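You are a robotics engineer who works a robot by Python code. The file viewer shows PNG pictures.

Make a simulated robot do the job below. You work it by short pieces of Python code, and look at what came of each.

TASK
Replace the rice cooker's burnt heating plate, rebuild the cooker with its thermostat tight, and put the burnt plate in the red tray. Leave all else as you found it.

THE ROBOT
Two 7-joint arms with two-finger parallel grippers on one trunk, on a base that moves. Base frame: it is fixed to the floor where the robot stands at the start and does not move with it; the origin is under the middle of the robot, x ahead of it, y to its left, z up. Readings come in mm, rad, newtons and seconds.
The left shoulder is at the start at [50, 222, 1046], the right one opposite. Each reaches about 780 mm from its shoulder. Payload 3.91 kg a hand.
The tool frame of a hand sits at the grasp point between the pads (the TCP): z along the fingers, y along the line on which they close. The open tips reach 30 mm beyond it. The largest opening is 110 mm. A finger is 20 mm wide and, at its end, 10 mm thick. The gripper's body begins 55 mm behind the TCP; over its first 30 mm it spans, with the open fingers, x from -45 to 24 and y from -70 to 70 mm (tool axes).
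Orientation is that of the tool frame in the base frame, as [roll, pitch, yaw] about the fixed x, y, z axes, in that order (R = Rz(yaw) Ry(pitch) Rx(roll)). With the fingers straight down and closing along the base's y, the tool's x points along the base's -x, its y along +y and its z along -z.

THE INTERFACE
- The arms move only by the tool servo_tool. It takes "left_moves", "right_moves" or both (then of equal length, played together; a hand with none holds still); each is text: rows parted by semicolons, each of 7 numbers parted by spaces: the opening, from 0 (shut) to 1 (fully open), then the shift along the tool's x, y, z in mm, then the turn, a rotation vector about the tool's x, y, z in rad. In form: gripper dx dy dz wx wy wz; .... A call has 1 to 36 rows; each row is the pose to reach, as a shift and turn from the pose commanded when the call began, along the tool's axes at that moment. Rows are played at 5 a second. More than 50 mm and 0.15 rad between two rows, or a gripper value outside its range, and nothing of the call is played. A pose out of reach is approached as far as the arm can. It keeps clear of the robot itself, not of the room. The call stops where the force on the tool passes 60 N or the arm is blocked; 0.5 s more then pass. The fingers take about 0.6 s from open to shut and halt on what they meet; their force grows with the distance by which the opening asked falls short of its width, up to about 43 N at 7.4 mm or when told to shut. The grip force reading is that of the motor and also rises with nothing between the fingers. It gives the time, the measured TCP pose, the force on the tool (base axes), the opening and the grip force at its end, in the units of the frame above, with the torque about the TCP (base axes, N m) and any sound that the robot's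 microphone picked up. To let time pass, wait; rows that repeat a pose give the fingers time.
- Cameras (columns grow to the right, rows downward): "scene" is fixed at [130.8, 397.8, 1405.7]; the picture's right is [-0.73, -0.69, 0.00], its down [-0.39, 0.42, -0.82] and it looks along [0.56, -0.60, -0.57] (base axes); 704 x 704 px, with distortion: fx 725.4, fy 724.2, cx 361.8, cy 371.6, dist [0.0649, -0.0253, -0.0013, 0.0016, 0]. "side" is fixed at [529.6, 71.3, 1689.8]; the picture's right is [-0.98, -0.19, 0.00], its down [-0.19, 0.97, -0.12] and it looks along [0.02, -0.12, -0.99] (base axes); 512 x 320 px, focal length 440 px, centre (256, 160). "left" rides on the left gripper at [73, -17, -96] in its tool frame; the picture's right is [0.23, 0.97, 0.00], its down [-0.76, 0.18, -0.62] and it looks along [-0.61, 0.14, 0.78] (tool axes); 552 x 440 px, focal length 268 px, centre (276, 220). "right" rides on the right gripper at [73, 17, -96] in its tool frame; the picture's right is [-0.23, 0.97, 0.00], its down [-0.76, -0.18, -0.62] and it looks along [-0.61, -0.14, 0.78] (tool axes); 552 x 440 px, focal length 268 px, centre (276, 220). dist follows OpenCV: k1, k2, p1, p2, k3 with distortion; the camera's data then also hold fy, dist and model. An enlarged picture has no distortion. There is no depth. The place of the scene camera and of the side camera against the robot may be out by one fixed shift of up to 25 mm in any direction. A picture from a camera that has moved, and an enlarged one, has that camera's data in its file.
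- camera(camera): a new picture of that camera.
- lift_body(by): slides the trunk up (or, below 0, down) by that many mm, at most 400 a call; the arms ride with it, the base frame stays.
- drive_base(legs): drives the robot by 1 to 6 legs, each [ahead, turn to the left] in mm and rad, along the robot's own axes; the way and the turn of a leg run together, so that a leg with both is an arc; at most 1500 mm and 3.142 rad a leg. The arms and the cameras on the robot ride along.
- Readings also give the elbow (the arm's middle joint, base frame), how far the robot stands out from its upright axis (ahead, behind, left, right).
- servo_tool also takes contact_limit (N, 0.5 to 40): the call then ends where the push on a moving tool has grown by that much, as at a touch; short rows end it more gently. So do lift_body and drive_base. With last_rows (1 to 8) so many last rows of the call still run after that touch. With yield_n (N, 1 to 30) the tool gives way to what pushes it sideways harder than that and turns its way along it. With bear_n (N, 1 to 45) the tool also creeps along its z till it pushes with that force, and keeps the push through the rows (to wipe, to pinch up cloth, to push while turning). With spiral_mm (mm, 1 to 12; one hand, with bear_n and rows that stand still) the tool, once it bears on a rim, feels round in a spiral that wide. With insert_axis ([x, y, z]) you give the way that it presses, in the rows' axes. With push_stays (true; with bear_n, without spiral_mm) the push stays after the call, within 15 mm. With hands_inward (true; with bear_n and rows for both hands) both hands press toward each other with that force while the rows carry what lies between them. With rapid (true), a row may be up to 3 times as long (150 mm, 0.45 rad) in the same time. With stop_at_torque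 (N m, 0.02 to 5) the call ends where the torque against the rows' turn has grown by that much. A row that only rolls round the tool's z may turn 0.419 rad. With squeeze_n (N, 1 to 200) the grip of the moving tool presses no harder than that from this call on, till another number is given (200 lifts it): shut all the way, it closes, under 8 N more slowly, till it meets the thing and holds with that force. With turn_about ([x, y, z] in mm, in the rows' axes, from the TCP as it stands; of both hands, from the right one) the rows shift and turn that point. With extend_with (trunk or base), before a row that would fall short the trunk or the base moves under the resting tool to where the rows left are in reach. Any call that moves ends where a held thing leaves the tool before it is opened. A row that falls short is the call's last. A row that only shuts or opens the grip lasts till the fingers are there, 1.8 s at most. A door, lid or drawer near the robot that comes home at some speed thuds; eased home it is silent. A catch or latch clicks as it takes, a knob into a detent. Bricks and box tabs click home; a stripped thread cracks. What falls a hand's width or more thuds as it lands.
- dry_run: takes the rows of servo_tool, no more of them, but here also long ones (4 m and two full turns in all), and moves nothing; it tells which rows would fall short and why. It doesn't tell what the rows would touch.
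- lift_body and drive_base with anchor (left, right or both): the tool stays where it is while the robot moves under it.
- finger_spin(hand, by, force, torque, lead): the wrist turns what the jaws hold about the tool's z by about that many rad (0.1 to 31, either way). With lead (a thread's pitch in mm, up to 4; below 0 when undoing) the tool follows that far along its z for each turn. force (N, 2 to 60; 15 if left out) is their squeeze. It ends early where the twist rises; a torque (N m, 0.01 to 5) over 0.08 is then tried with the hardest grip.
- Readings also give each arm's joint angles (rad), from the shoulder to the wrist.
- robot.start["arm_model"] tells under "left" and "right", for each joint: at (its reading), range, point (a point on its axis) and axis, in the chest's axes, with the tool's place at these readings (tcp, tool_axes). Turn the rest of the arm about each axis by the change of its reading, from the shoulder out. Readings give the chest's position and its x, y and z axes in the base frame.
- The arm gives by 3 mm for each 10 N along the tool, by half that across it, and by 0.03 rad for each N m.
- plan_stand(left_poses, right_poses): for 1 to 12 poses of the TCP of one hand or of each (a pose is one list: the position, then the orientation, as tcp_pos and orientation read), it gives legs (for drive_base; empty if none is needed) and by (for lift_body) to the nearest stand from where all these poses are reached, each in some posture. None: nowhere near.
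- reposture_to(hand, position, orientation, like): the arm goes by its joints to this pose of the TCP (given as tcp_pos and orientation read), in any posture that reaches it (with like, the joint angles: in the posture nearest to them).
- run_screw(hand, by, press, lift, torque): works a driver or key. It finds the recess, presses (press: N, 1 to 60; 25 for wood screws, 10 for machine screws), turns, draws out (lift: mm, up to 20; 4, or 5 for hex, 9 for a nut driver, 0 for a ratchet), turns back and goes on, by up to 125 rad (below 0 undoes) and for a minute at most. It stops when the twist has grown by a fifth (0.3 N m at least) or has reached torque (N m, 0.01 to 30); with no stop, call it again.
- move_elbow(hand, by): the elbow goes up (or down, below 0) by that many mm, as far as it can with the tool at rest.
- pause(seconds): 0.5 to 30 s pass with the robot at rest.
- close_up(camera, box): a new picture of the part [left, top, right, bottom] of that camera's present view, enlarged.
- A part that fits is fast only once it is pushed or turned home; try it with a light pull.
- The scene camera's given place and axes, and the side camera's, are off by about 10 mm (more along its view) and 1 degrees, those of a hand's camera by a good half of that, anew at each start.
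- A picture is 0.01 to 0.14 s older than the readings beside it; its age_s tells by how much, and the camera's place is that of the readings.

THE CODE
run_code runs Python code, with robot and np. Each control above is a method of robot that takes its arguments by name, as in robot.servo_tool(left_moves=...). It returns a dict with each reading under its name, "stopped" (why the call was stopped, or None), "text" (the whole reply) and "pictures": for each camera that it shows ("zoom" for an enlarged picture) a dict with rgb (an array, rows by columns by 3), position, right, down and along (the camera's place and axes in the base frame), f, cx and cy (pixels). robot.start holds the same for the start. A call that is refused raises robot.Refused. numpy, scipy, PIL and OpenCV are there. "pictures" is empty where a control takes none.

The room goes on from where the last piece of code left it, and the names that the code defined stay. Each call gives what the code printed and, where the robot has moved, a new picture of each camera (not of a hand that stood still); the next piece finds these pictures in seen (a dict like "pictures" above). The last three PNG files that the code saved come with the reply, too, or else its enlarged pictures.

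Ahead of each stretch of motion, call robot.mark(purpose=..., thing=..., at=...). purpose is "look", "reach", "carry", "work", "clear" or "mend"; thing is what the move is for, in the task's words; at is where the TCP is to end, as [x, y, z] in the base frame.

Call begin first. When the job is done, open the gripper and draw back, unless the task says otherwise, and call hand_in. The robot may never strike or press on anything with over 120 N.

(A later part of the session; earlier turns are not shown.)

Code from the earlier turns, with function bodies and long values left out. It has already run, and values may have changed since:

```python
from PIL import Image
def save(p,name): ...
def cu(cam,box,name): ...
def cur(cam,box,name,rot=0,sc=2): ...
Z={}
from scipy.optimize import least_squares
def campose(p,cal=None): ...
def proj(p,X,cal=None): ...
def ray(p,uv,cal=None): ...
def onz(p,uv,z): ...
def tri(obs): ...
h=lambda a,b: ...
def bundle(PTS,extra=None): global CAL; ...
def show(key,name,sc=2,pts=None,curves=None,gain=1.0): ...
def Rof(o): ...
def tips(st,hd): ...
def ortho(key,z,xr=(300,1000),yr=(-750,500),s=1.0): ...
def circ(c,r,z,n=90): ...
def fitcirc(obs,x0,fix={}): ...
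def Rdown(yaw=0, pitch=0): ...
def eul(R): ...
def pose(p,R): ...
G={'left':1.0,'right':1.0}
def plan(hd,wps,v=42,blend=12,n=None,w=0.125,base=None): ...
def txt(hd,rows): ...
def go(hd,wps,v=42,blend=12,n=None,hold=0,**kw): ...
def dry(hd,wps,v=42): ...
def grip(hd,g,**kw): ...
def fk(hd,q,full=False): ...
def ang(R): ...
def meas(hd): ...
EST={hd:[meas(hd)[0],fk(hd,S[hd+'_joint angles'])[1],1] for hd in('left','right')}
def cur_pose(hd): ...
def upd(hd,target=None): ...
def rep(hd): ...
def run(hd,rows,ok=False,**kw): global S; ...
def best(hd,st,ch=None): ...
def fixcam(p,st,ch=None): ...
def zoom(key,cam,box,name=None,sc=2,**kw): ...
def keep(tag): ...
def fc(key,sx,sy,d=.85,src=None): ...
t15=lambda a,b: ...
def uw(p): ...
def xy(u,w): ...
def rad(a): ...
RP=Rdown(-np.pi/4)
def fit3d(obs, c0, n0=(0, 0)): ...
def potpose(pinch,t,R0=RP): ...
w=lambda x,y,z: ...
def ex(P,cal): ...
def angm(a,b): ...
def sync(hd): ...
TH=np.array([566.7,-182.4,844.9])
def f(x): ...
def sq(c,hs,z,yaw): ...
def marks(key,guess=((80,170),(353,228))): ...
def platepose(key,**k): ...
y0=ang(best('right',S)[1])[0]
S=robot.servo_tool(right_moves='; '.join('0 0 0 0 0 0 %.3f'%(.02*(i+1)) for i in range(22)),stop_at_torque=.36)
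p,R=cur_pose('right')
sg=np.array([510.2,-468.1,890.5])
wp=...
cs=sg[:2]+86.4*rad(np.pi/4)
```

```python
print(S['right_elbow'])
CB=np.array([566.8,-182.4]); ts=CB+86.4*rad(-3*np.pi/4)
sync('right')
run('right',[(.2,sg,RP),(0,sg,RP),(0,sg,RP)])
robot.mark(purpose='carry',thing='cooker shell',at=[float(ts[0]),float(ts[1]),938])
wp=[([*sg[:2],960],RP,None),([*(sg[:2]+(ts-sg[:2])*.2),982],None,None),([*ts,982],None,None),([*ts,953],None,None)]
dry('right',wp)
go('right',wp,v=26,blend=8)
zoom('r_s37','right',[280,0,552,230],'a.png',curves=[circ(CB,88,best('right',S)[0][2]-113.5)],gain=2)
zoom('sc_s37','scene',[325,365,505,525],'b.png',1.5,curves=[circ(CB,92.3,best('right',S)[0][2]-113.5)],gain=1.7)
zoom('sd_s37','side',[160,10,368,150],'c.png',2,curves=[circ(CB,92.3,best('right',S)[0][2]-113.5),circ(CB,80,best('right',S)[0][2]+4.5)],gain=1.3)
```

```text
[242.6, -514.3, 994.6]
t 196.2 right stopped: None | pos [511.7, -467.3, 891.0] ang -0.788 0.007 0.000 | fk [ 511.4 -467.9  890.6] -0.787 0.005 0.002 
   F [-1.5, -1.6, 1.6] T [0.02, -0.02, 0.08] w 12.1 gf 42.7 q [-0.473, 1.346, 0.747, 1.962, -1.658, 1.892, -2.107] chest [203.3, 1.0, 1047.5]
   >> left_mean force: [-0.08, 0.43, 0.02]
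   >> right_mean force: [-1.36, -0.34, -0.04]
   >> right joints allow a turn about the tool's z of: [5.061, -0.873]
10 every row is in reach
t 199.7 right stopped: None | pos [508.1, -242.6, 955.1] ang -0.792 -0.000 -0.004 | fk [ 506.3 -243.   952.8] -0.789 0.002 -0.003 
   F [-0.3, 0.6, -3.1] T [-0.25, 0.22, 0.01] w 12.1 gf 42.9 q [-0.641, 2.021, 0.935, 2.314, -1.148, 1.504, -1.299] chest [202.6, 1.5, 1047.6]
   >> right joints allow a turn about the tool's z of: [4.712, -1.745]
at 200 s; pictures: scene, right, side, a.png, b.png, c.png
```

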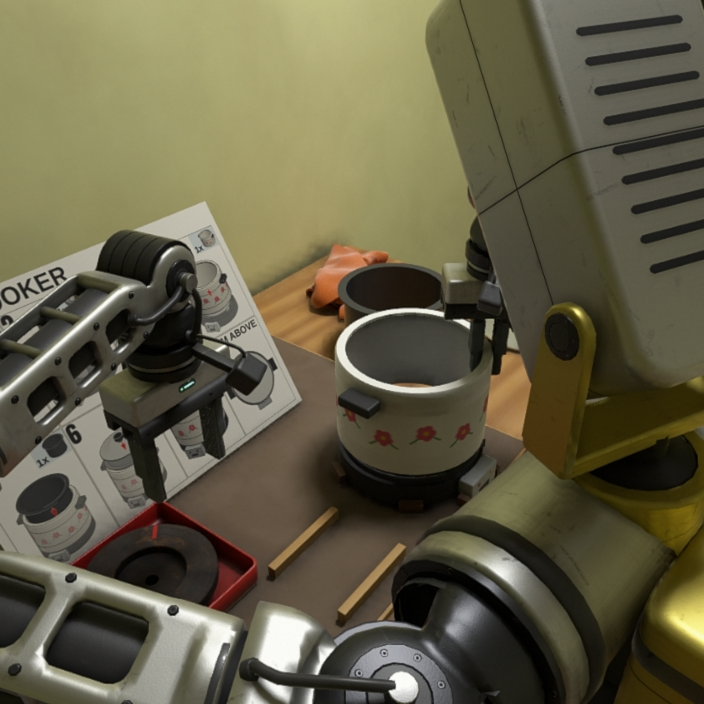

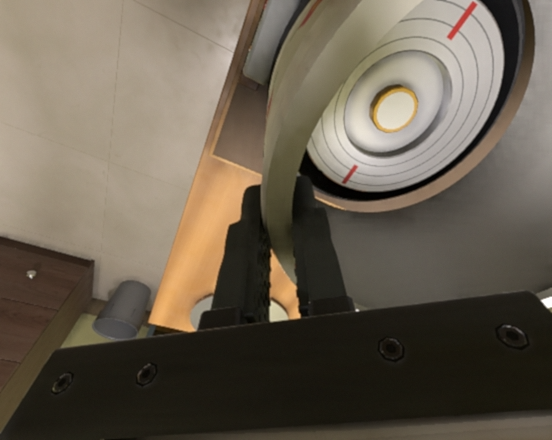

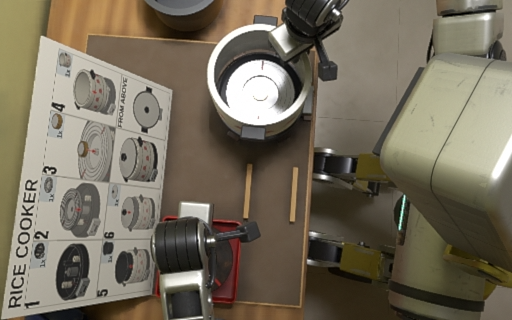

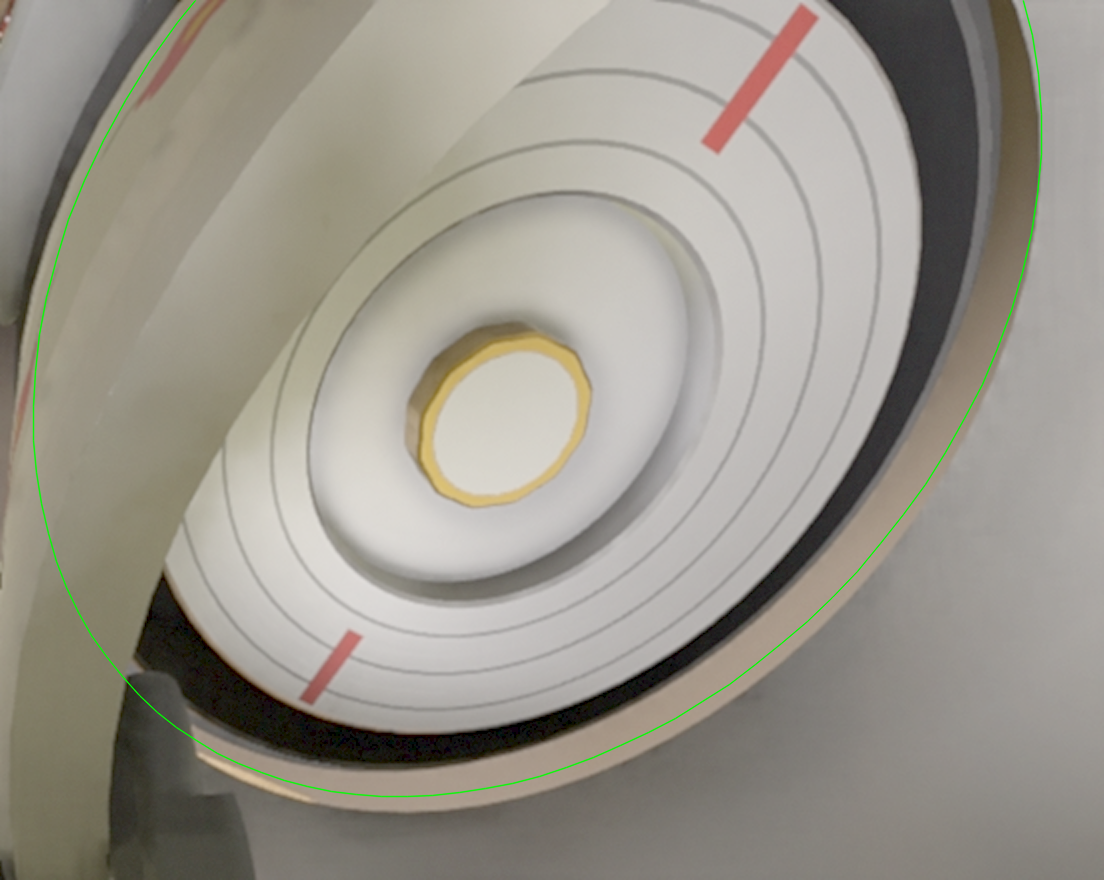

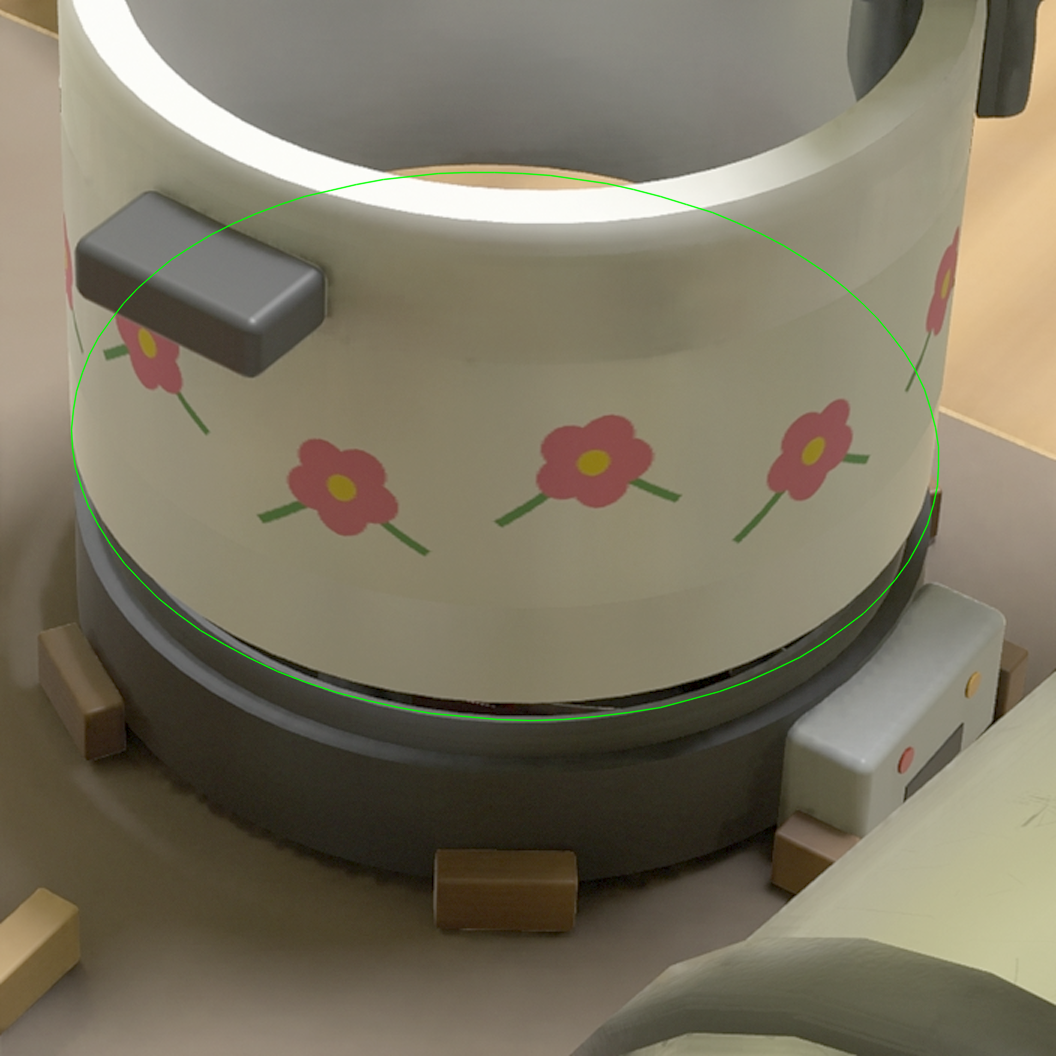

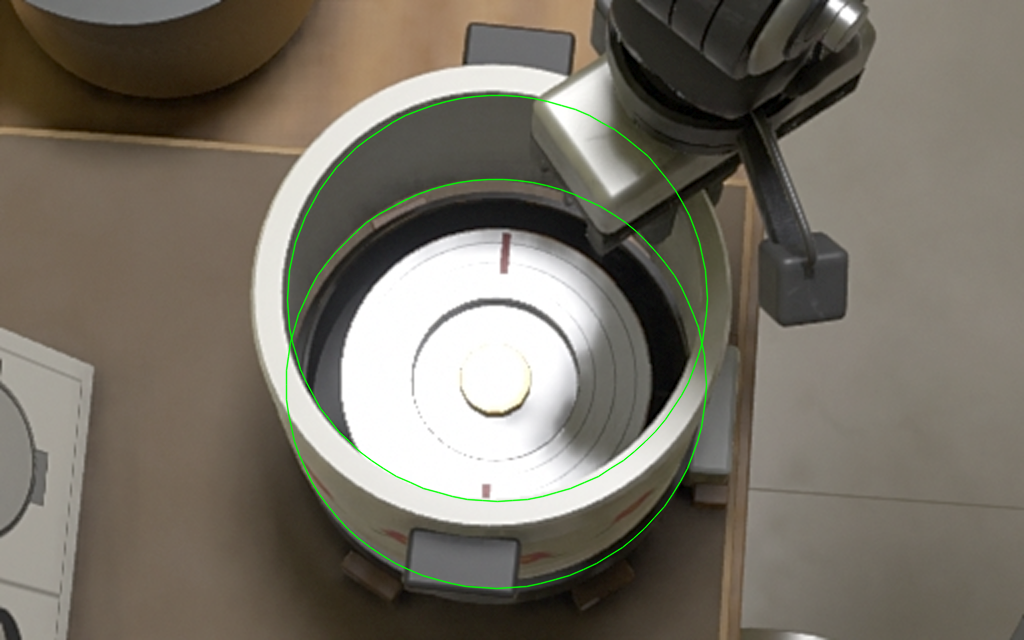

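```python
ob=[('r_s37',h(*u),0) for u in [(1039,150),(1017,3),(1000,365),(900,535),(750,692),(570,787),(410,812),(310,803),(200,757)]]+[('sc_s37',t15(490,164),0),('sd_s37',h(380,221),0),('sd_s37',h(495,182),0)]+[('sc_s37',t15(*u),1) for u in [(540,703),(300,664),(150,574),(800,634),(900,540)]]
def f(x): return [np.linalg.norm(onz(Z[k],u,x[2])[:2]-x[:2])-x[3+j] for k,u,j in ob]+[(x[4]-92.1)*3]
s=least_squares(f,[567,-182,841,88,92]); print(s.x,np.round(s.fun,1))
print('thermostat by hand cam',onz(Z['r_s37'],h(505,423),844.9),'marks',(onz(Z['r_s37'],h(710,147),845)+onz(Z['r_s37'],h(354,634),845))/2)
print('thermostat by scene/side',tri([('sc_t36',(350.5,335)),('sd_b36',h(481.5,298))]))
ti=[('sd_s37',h(*u)) for u in [(283,297),(490,92),(490,496),(350,442),(640,440)]]+[('sc_s37',t15(*u)) for u in [(540,189),(250,123),(800,137),(130,3)]]
print('top',fitcirc(ti,[567,-183,958,80],{3:80}))
```

```text
[ 569.3 -184.5  842.7   87.6   92.3] [-0.7 -0.1 -0.4 -1.1  1.   1.4  0.3  0.6  0.3  1.2 -2.5 -0.1  1.2  1.1  0.3 -0.1 -1.   0.5]
thermostat by hand cam [ 565.9 -181.8  844.9] marks [ 566.4 -181.8  845. ]
thermostat by scene/side (array([ 566.7, -182.2,  844.9]), [0.1, 0.1])
top (array([ 568.5, -183.5,  958.3,   80. ]), 0.28)
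at 200 s; pictures: none, as the robot has not moved
```

```python
p,R=cur_pose('right'); q=p+[-2.1,1.6,0]
go('right',[(q-[0,0,3],R,None),([*q[:2],932],None,None)],v=2.4,blend=0,contact_limit=6,ok=True)
zoom('sc_s38','scene',[320,300,540,520])
Image.fromarray(np.hstack([Z['sc_s12a']['rgb'],Z['sc_s38']['rgb']])).save('a.png')
zoom('r_s38','right',[280,0,552,230],'b.png',gain=2)
```

```text
t 202.3 right stopped: stopped in row 11 (right hand): the force on the tool changed by as much as was asked; the commanded pose now lies on the row's line, as far along as the tool got | pos [503.7, -242.0, 937.7] ang -0.792 -0.004 0.004 | fk [ 502.9 -242.2  935.9] -0.791 -0.004 0.004 
   F [-0.2, 0.5, -2.4] T [-0.18, 0.28, -0.02] w 12.1 gf 42.8 q [-0.663, 2.005, 0.904, 2.351, -1.199, 1.461, -1.279] chest [202.6, 1.5, 1047.5]
   >> right joints allow a turn about the tool's z of: [4.538, -1.745]
   >> stopped in row 11 (right hand): the force on the tool changed by as much as was asked; the commanded pose now lies on the row's line, as far along as the tool got
at 202 s; pictures: scene, right, side, a.png, b.png
```

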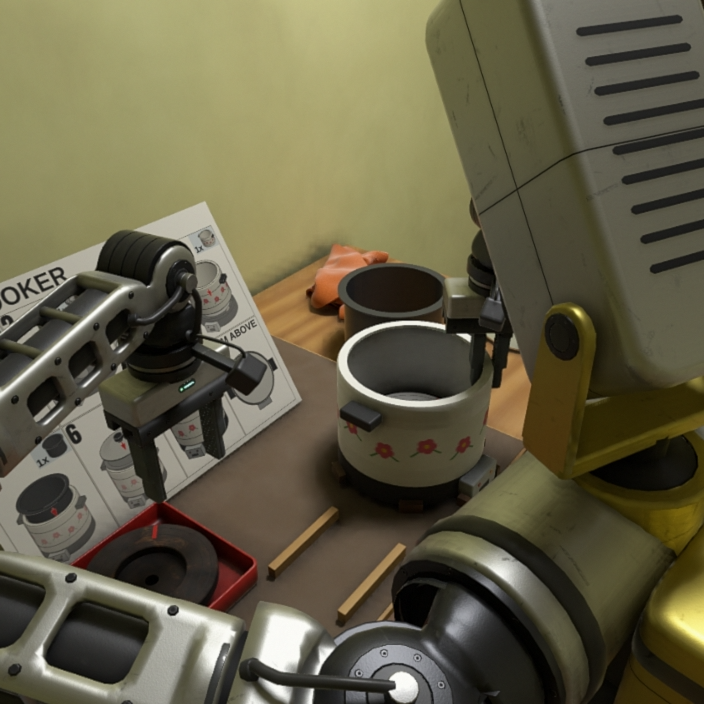

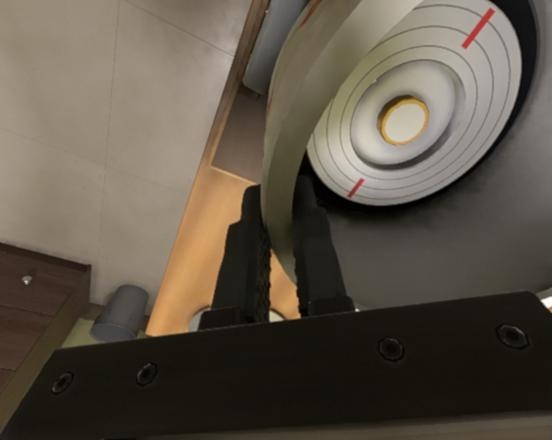

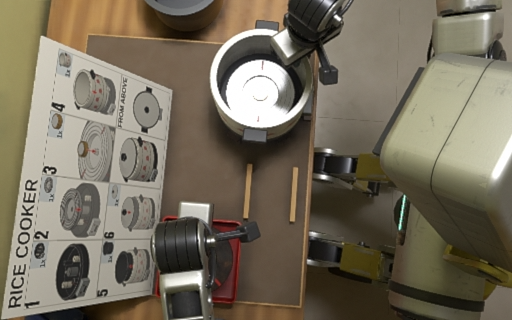

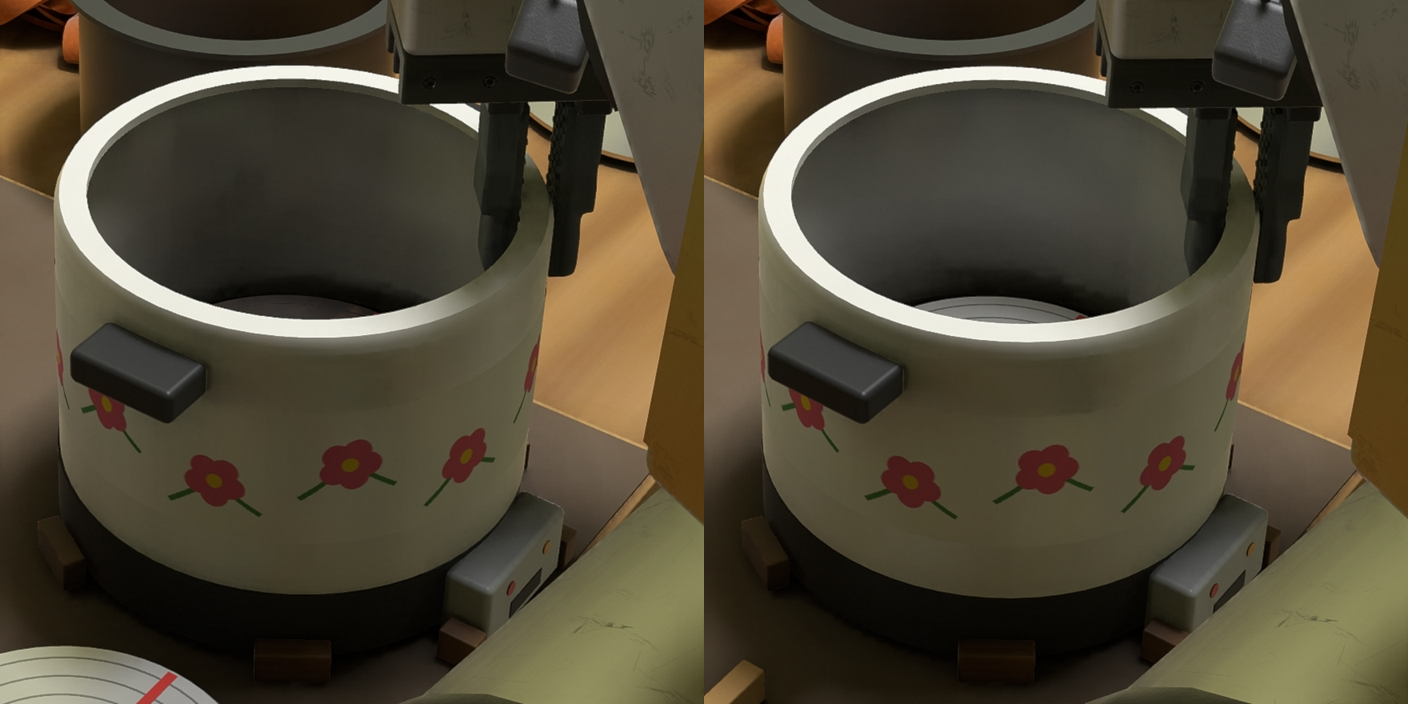

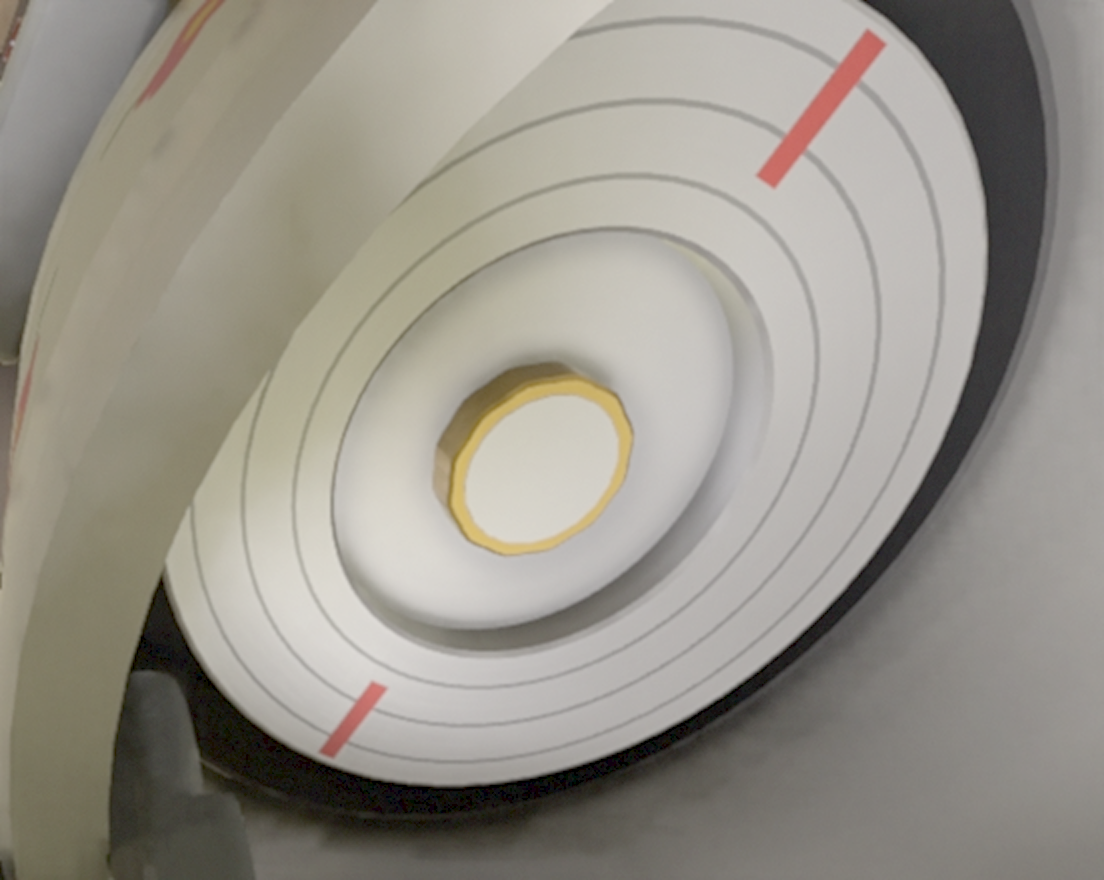

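```python
sync('right'); p,R=cur_pose('right')
robot.mark(purpose='work',thing='cooker shell',at=p.tolist())
run('right',[(0,p-[0,0,1.6],R),(0,p-[0,0,2.8],R)])
robot.mark(purpose='clear',thing='cooker shell',at=[503,-242,995])
run('right',[(0,p-[0,0,1],R),(.28,p-[0,0,.8],R),(.28,p,R)])
pc=np.array([764.2,-376.4]); pp=pc+81.4*rad(-3*np.pi/4)
robot.mark(purpose='reach',thing='inner pot',at=[float(pp[0]),float(pp[1]),906])
go('right',[([*p[:2],1000],RP,None),([590,-330,995],None,None),([*pp,955],None,.27),([*pp,906.3],None,None)],v=34,blend=9)
zoom('r_p39','right',[170,70,420,270],'a.png',curves=[circ(pc,88.4,887),circ(pc,75,887)],gain=1.6)
zoom('sc_s39','scene',[320,300,540,520],'b.png',1.5,curves=[circ(CB,80,941.8)],gain=1.5)
zoom('sd_s39','side',[160,10,368,150],'c.png',2,curves=[circ(CB,80,941.8)],gain=1.3)
```

```text
t 202.7 right stopped: None | pos [504.2, -241.9, 937.6] ang -0.790 -0.001 0.004 | fk [ 503.7 -241.6  935.5] -0.786 0.000 0.003 
   F [0.0, -2.4, 2.7] T [-0.11, 0.46, 0.11] w 12.1 gf 43.1 q [-0.667, 2.011, 0.904, 2.346, -1.196, 1.459, -1.285] chest [202.4, 1.5, 1047.7]
   >> right joints allow a turn about the tool's z of: [4.538, -1.745]
t 203.7 right stopped: None | pos [504.8, -241.2, 935.3] ang -0.788 -0.005 -0.002 | fk [ 503.2 -241.5  934.7] -0.788 -0.006 -0.001 
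   F [-0.1, 0.4, 0.4] T [-0.01, 0.0, 0.03] w 31.0 gf 0.0 q [-0.665, 2.012, 0.901, 2.353, -1.204, 1.456, -1.276] chest [202.4, 1.6, 1047.6]
   >> right joints allow a turn about the tool's z of: [4.538, -1.745]
t 206.9 right stopped: None | pos [707.3, -432.5, 906.3] ang -0.788 -0.003 0.001 | fk [ 706.7 -433.8  905. ] -0.787 -0.001 0.001 
   F [0.4, -0.5, -0.1] T [0.01, 0.01, 0.0] w 31.0 gf 0.2 q [-0.969, 2.243, 0.7, 1.22, -1.093, 1.365, -2.244] chest [202.4, 1.5, 1047.3]
   >> right joints allow a turn about the tool's z of: [5.411, -0.698]
at 207 s; pictures: scene, right, side, a.png, b.png, c.png
```

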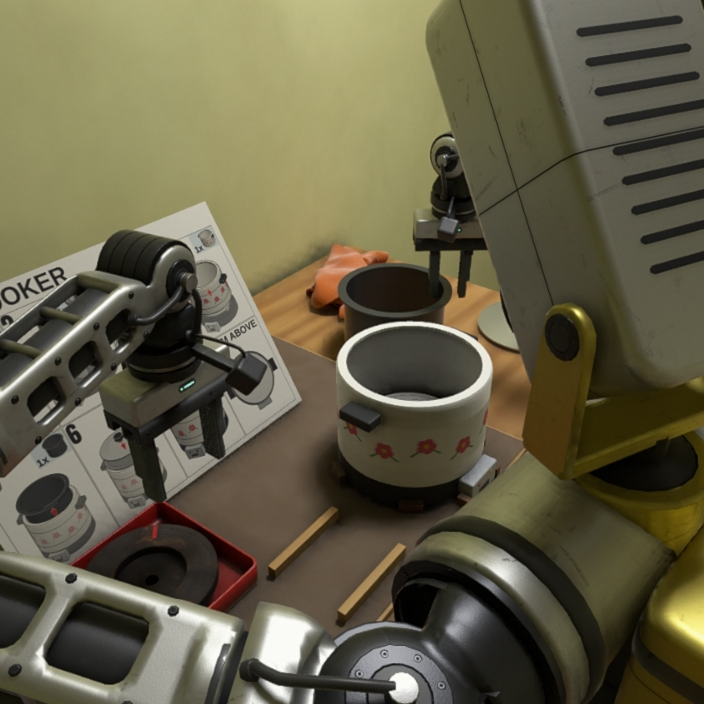

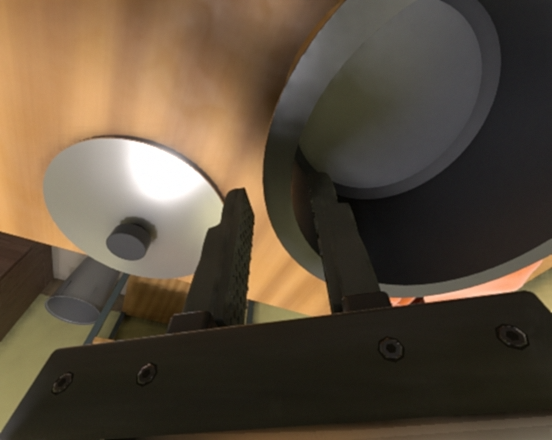

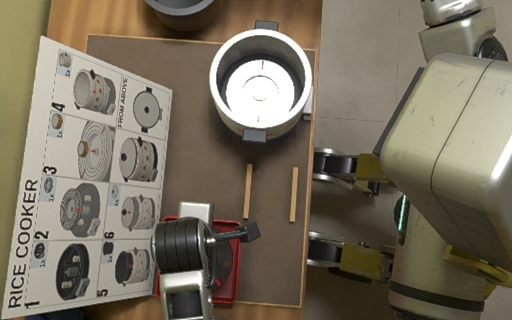

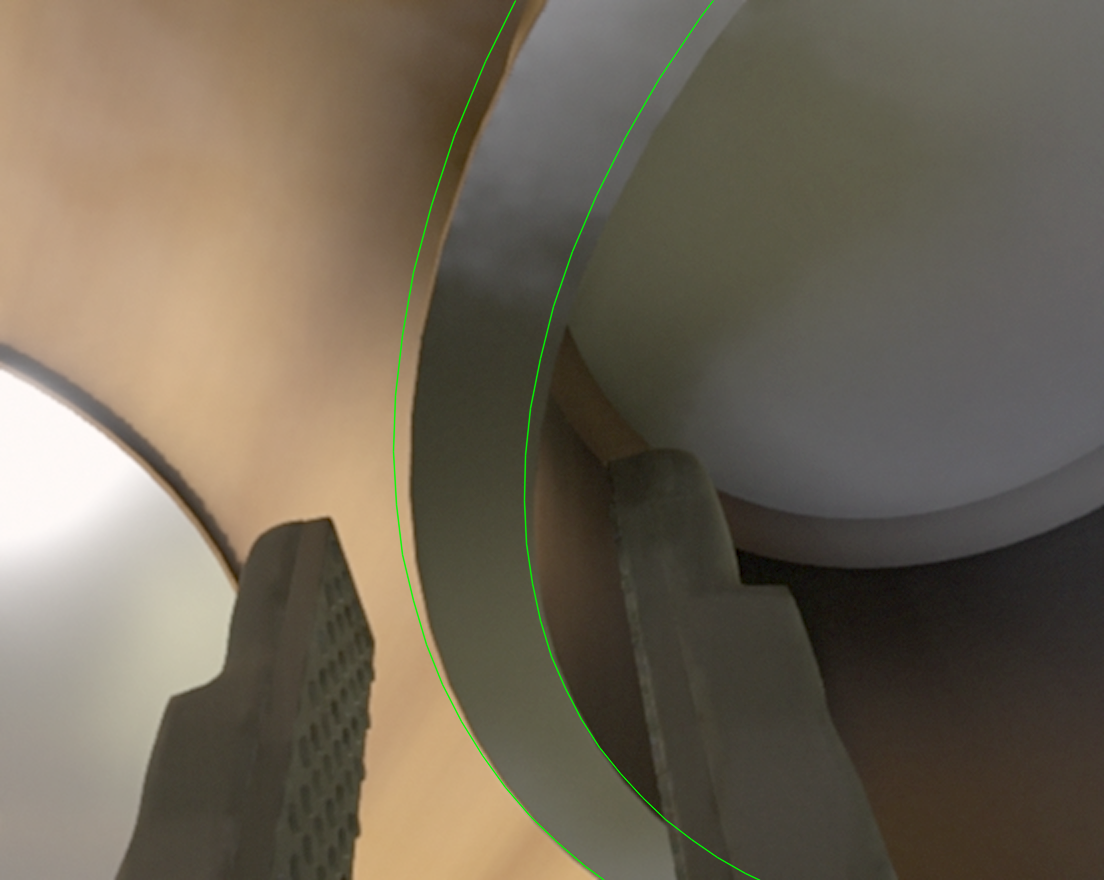

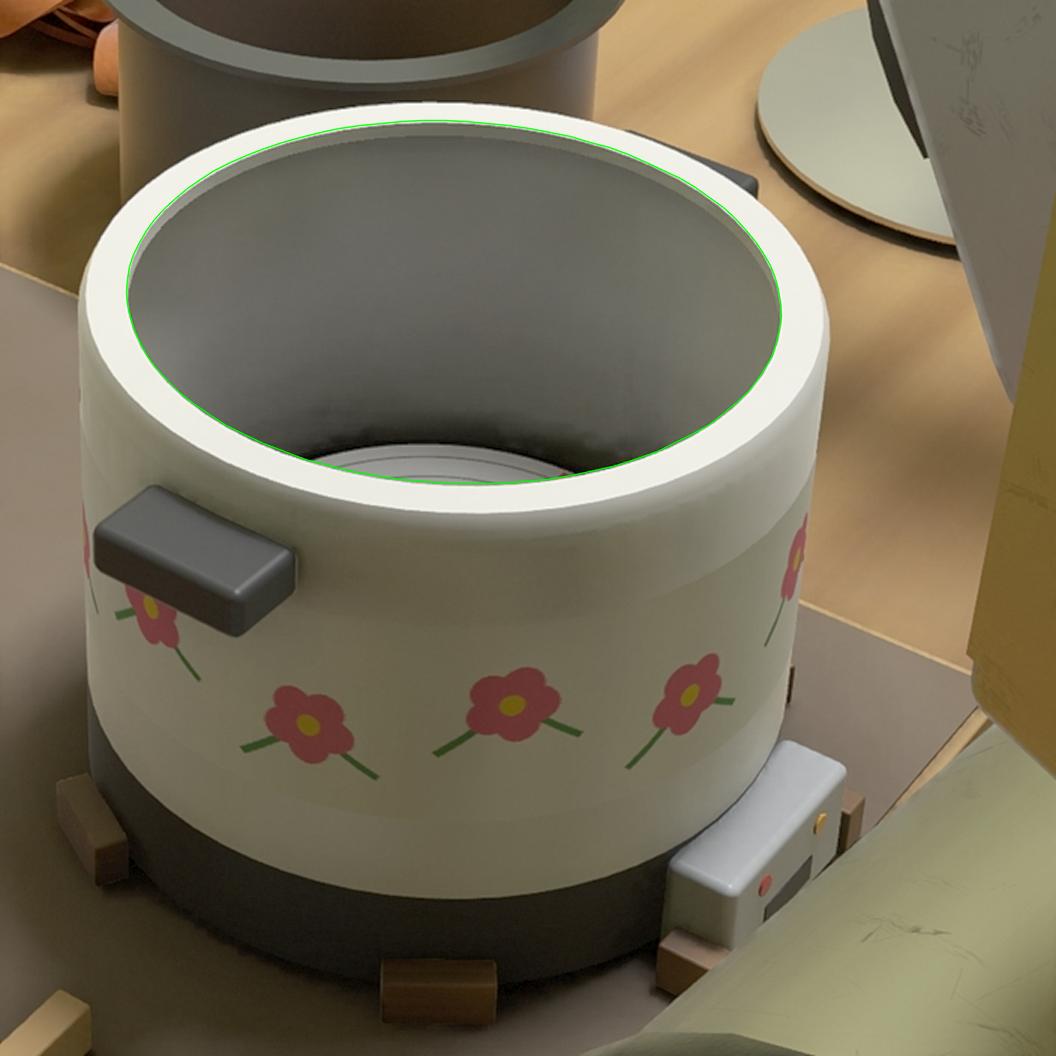

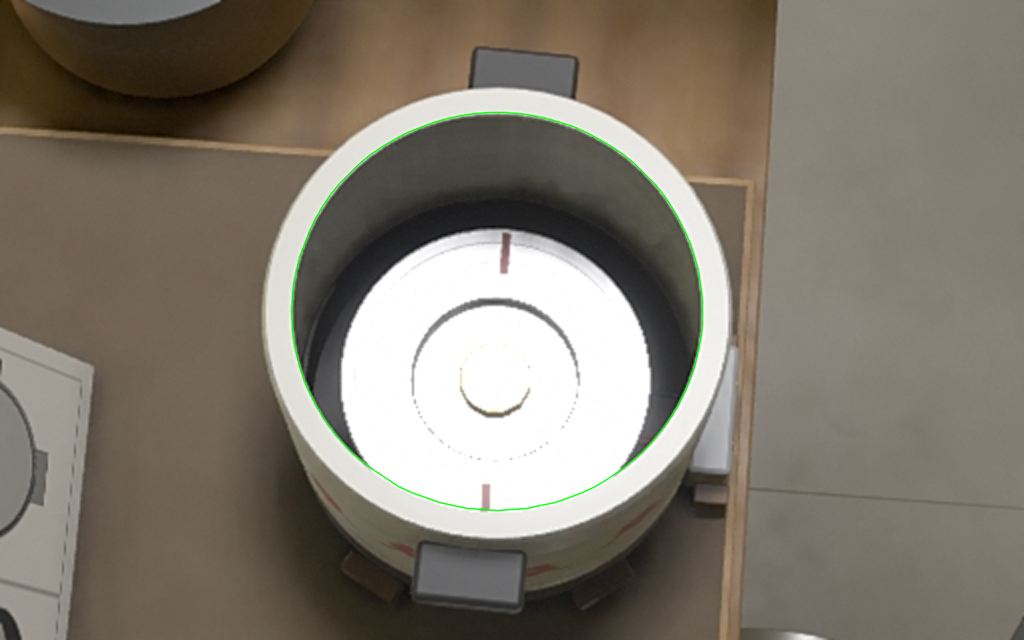

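```python
keep('39')
ob=[('r_p39',h(*u),88.4) for u in [(546,3),(470,165),(420,340),(412,490),(432,640),(500,778),(600,876)]]+[('r_p39',h(*u),75) for u in [(745,3),(640,150),(567,325),(534,520),(560,675),(660,820)]]+[('right39',(420,297),88.4),('right39',(420,285),75),('right39',(550,254),88.4),('right39',(550,240),75)]
ob2=[('sc_p10',t15(*u),88.4) for u in [(180,475),(445,348),(731,490),(460,610)]]+[('sc_p10',t15(*u),75) for u in [(220,470),(445,365),(465,587),(691,485)]]
for o in (ob,ob+ob2):
    s=least_squares(lambda x:[np.linalg.norm(onz(Z[k],u,x[2])[:2]-x[:2])-r for k,u,r in o],[764,-376,888]); print(s.x,np.round(s.fun,1))
print(best('right',S)[0],EST['right'][0])
```

```text
[ 766.5 -377.5  887.1] [-0.  -0.1 -0.1 -0.4 -0.  -0.1 -0.7  0.1  0.5  0.1  0.2  0.4  0.2  0.2  0.5 -1.   0.9]
[ 766.4 -377.6  887.9] [-0.1 -0.2 -0.2 -0.7 -0.4 -0.6 -1.4  0.2  0.5  0.1  0.1  0.1 -0.4 -1.  -0.6 -2.2 -0.2 -0.8  0.7 -0.4 -1.1 -0.1  1.2 -1.5  0.3]
[ 707.  -433.3  905.5] [ 706.8 -433.6  906.3]
at 207 s; pictures: none, as the robot has not moved
```

```python
pc=np.array([766.5,-377.5]); pp=pc+81.4*rad(-3*np.pi/4); sync('right')
pg=np.array([*pp,906])
run('right',[(.24,pg,RP),(.2,pg,RP),(0,pg,RP),(0,pg,RP)])
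gp=CB+81.4*rad(-3*np.pi/4)
robot.mark(purpose='carry',thing='inner pot',at=[float(gp[0]),float(gp[1]),974])
go('right',[w(*pp,897)],n=4)
wp=[w(*pp,1010),w(*(pp+(gp-pp)*.22),1070),w(*gp,1072),w(*gp,1060)]
go('right',wp,v=24,blend=8)
zoom('sc_p40','scene',[310,210,530,430],'a.png',1.5,curves=[circ(CB,88.4,1061),circ(CB,77,959)],gain=1.6)
zoom('sd_p40','side',[160,0,368,140],'b.png',2,curves=[circ(CB,88.4,1061),circ(CB,77,959)],gain=1.5)
zoom('r_p40','right',[200,0,552,320],'c.png',curves=[circ(CB,88.4,1061),circ(CB,75,1061),circ(CB,75,960)],gain=1.8)
```

```text
t 208.1 right stopped: None | pos [708.4, -434.8, 906.3] ang -0.784 -0.004 0.003 | fk [ 707.9 -434.9  904.9] -0.786 -0.003 0.004 
   F [-1.2, 0.3, 0.1] T [0.04, -0.02, 0.08] w 12.8 gf 43.1 q [-0.974, 2.244, 0.703, 1.21, -1.089, 1.365, -2.253] chest [202.4, 1.7, 1047.3]
   >> left_mean force: [0.16, -0.17, -0.18]
   >> right_mean force: [-0.38, 0.41, 0.17]
   >> right joints allow a turn about the tool's z of: [5.411, -0.698]
t 209.2 right stopped: None | pos [709.5, -436.5, 917.2] ang -0.782 -0.056 0.055 | fk [ 708.5 -436.3  917. ] -0.782 -0.059 0.054 
   F [-0.1, 0.5, -2.0] T [-0.13, 0.12, -0.01] w 13.0 gf 43.2 q [-0.939, 2.199, 0.719, 1.23, -1.077, 1.347, -2.272] chest [202.5, 1.5, 1047.3]
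   >> right joints allow a turn about the tool's z of: [5.585, -0.698]
t 213.6 right stopped: None | pos [505.8, -242.0, 1082.8] ang -0.786 -0.067 0.051 | fk [ 506.2 -242.9 1080.8] -0.786 -0.067 0.052 
   F [-1.8, -2.3, 4.8] T [-0.24, -0.08, -0.1] w 2.7 gf 42.9 q [-0.229, 2.147, 0.857, 2.084, -0.815, 1.637, -1.463] chest [203.3, 0.6, 1048.5]
   >> right joints allow a turn about the tool's z of: [4.887, -1.571]
at 214 s; pictures: scene, right, side, a.png, b.png, c.png
```

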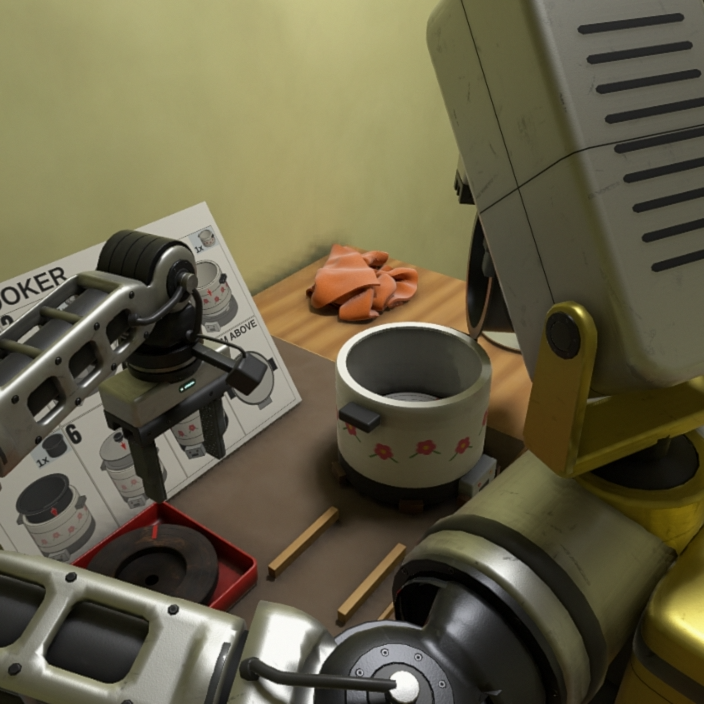

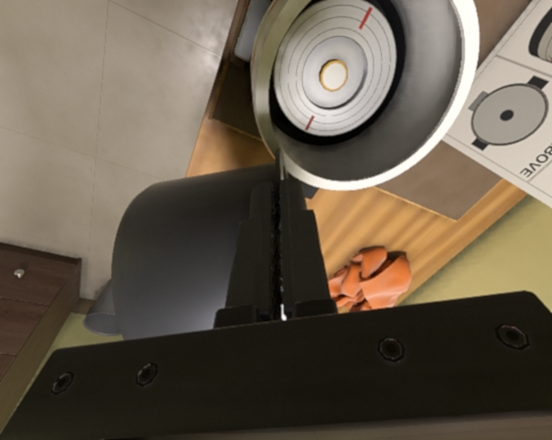

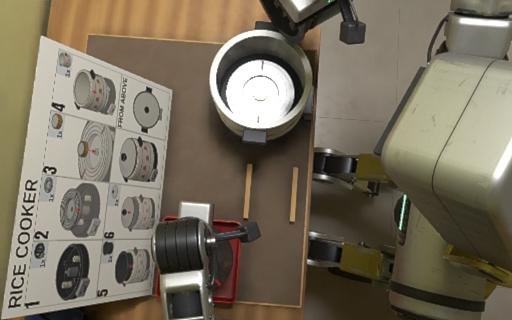

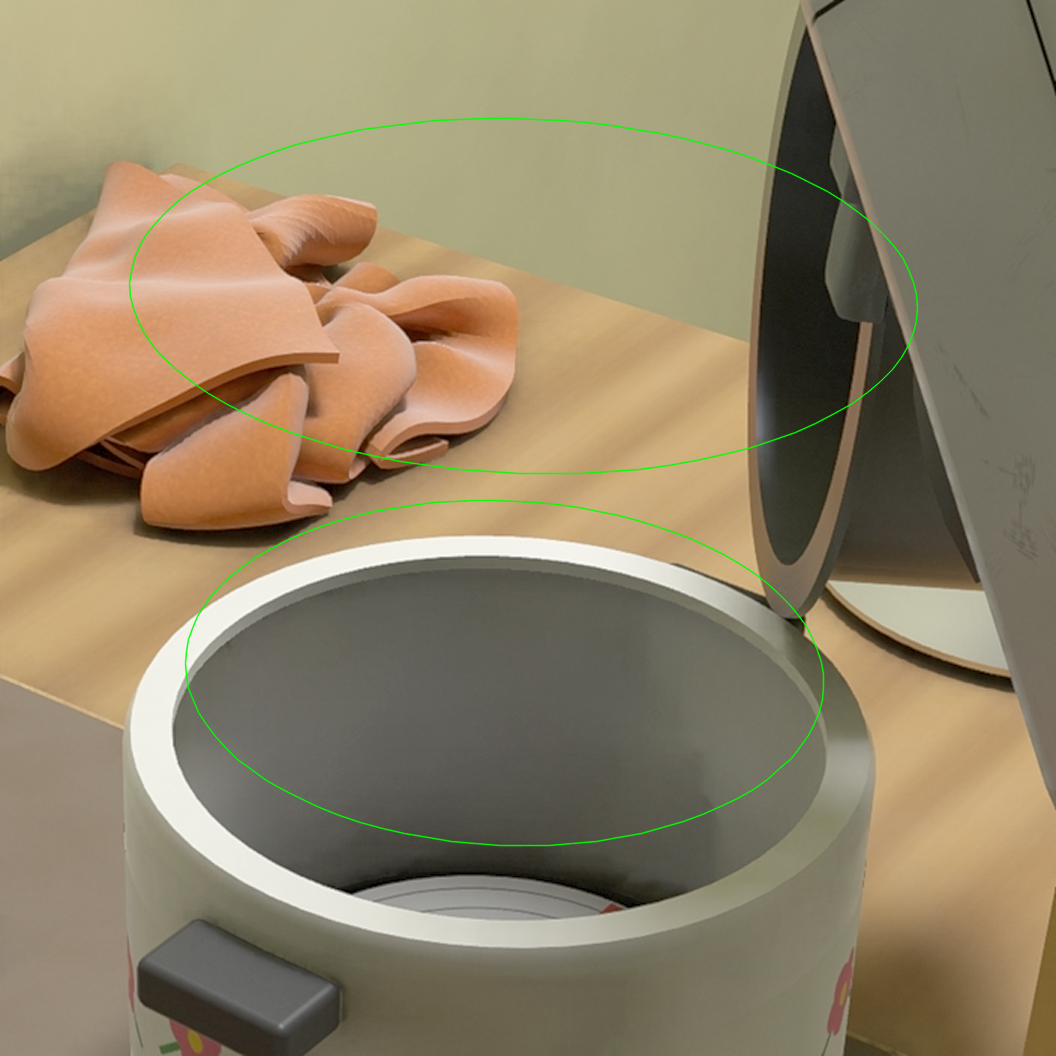

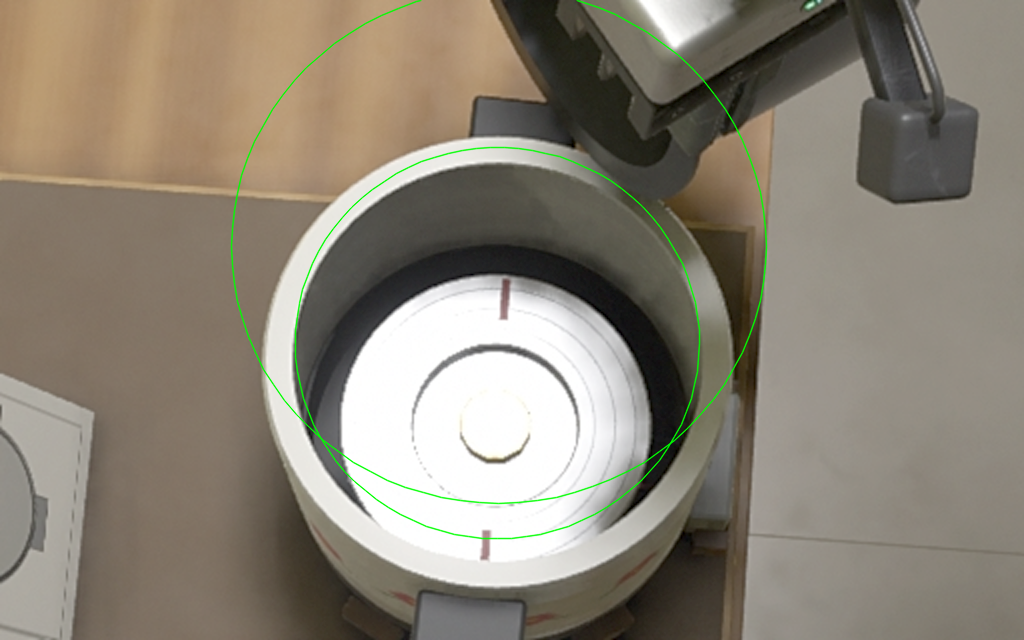

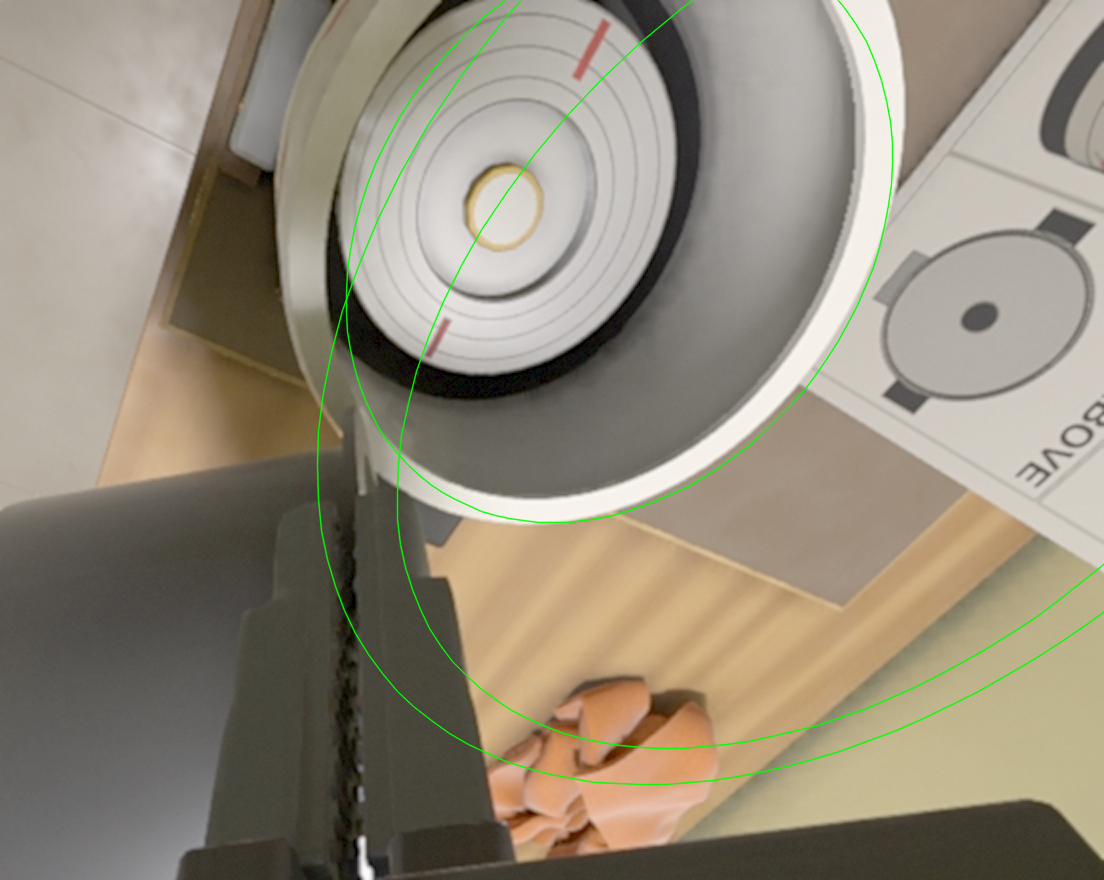

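```python
keep('40'); t,R=best('right',S); t=t+[.5,.7,1]
def onpl(k,u,p0,n): o,d=ray(Z[k],u); return o+d*((p0-o)@n)/(d@n)
from scipy.spatial import cKDTree
def circ3(c,n,r,N=720):
    n=n/np.linalg.norm(n); a=np.cross(n,[0,0,1.]) if abs(n[2])<.9 else np.cross(n,[1.,0,0]); a/=np.linalg.norm(a); b=np.cross(n,a); th=np.linspace(0,2*np.pi,N)
    return c+r*(np.outer(np.cos(th),a)+np.outer(np.sin(th),b))
ob=[('sc_p40',t15(*u),88.4) for u in [(749,400),(790,618),(762,190),(800,10),(765,585)]]+[('sc_p40',t15(*u),75) for u in [(756,400),(790,565),(858,330),(770,190),(830,500)]]+[('sd_p40',h(*u),88.4) for u in [(490,3),(540,92),(600,168),(655,199),(690,180)]]+[('sd_p40',h(*u),75) for u in [(640,166),(590,135)]]
def f(x):
    c=t+R@x[:3]; n=R@np.array([x[3],1,x[4]])
    return [np.min(np.linalg.norm(proj(Z[k],circ3(c,n,r,3000))-u,axis=1))*750/Z[k]['f'] for k,u,r in ob]
s=least_squares(f,[-75,1.3,55,0,0],x_scale=[1,1,1,.01,.01],diff_step=None); print(s.x,s.x[3:].round(3).tolist(),np.round(s.fun,1)); PX=s.x
c=t+R@PX[:3]; n=R@np.array([PX[3],1,PX[4]]); n/=np.linalg.norm(n); print(c,n.round(2).tolist())
cv=[circ3(c,n,88.4),circ3(c,n,75),circ3(c-102*n,n,77),circ3(c-110*n,n,69)]
zoom('sc_p41','scene',[410,170,590,350],'a.png',1.5,curves=cv,gain=1.8)
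zoom('sd_p41','side',[240,0,370,70],'b.png',2,curves=cv,gain=2)
zoom('r_p41','right',[80,120,380,360],'c.png',2,curves=cv,gain=2.2)
```

```text
[-83.2  -3.3  62.3  -0.    0. ] [-0.042, 0.014] [0.3 0.  0.3 0.6 0.6 0.1 0.2 0.8 0.3 0.5 0.4 0.1 0.4 0.2 0.3 0.1 0. ]
[ 567.1 -299.9 1021.1] [0.74, 0.67, 0.07]
at 214 s; pictures: a.png, b.png, c.png
```

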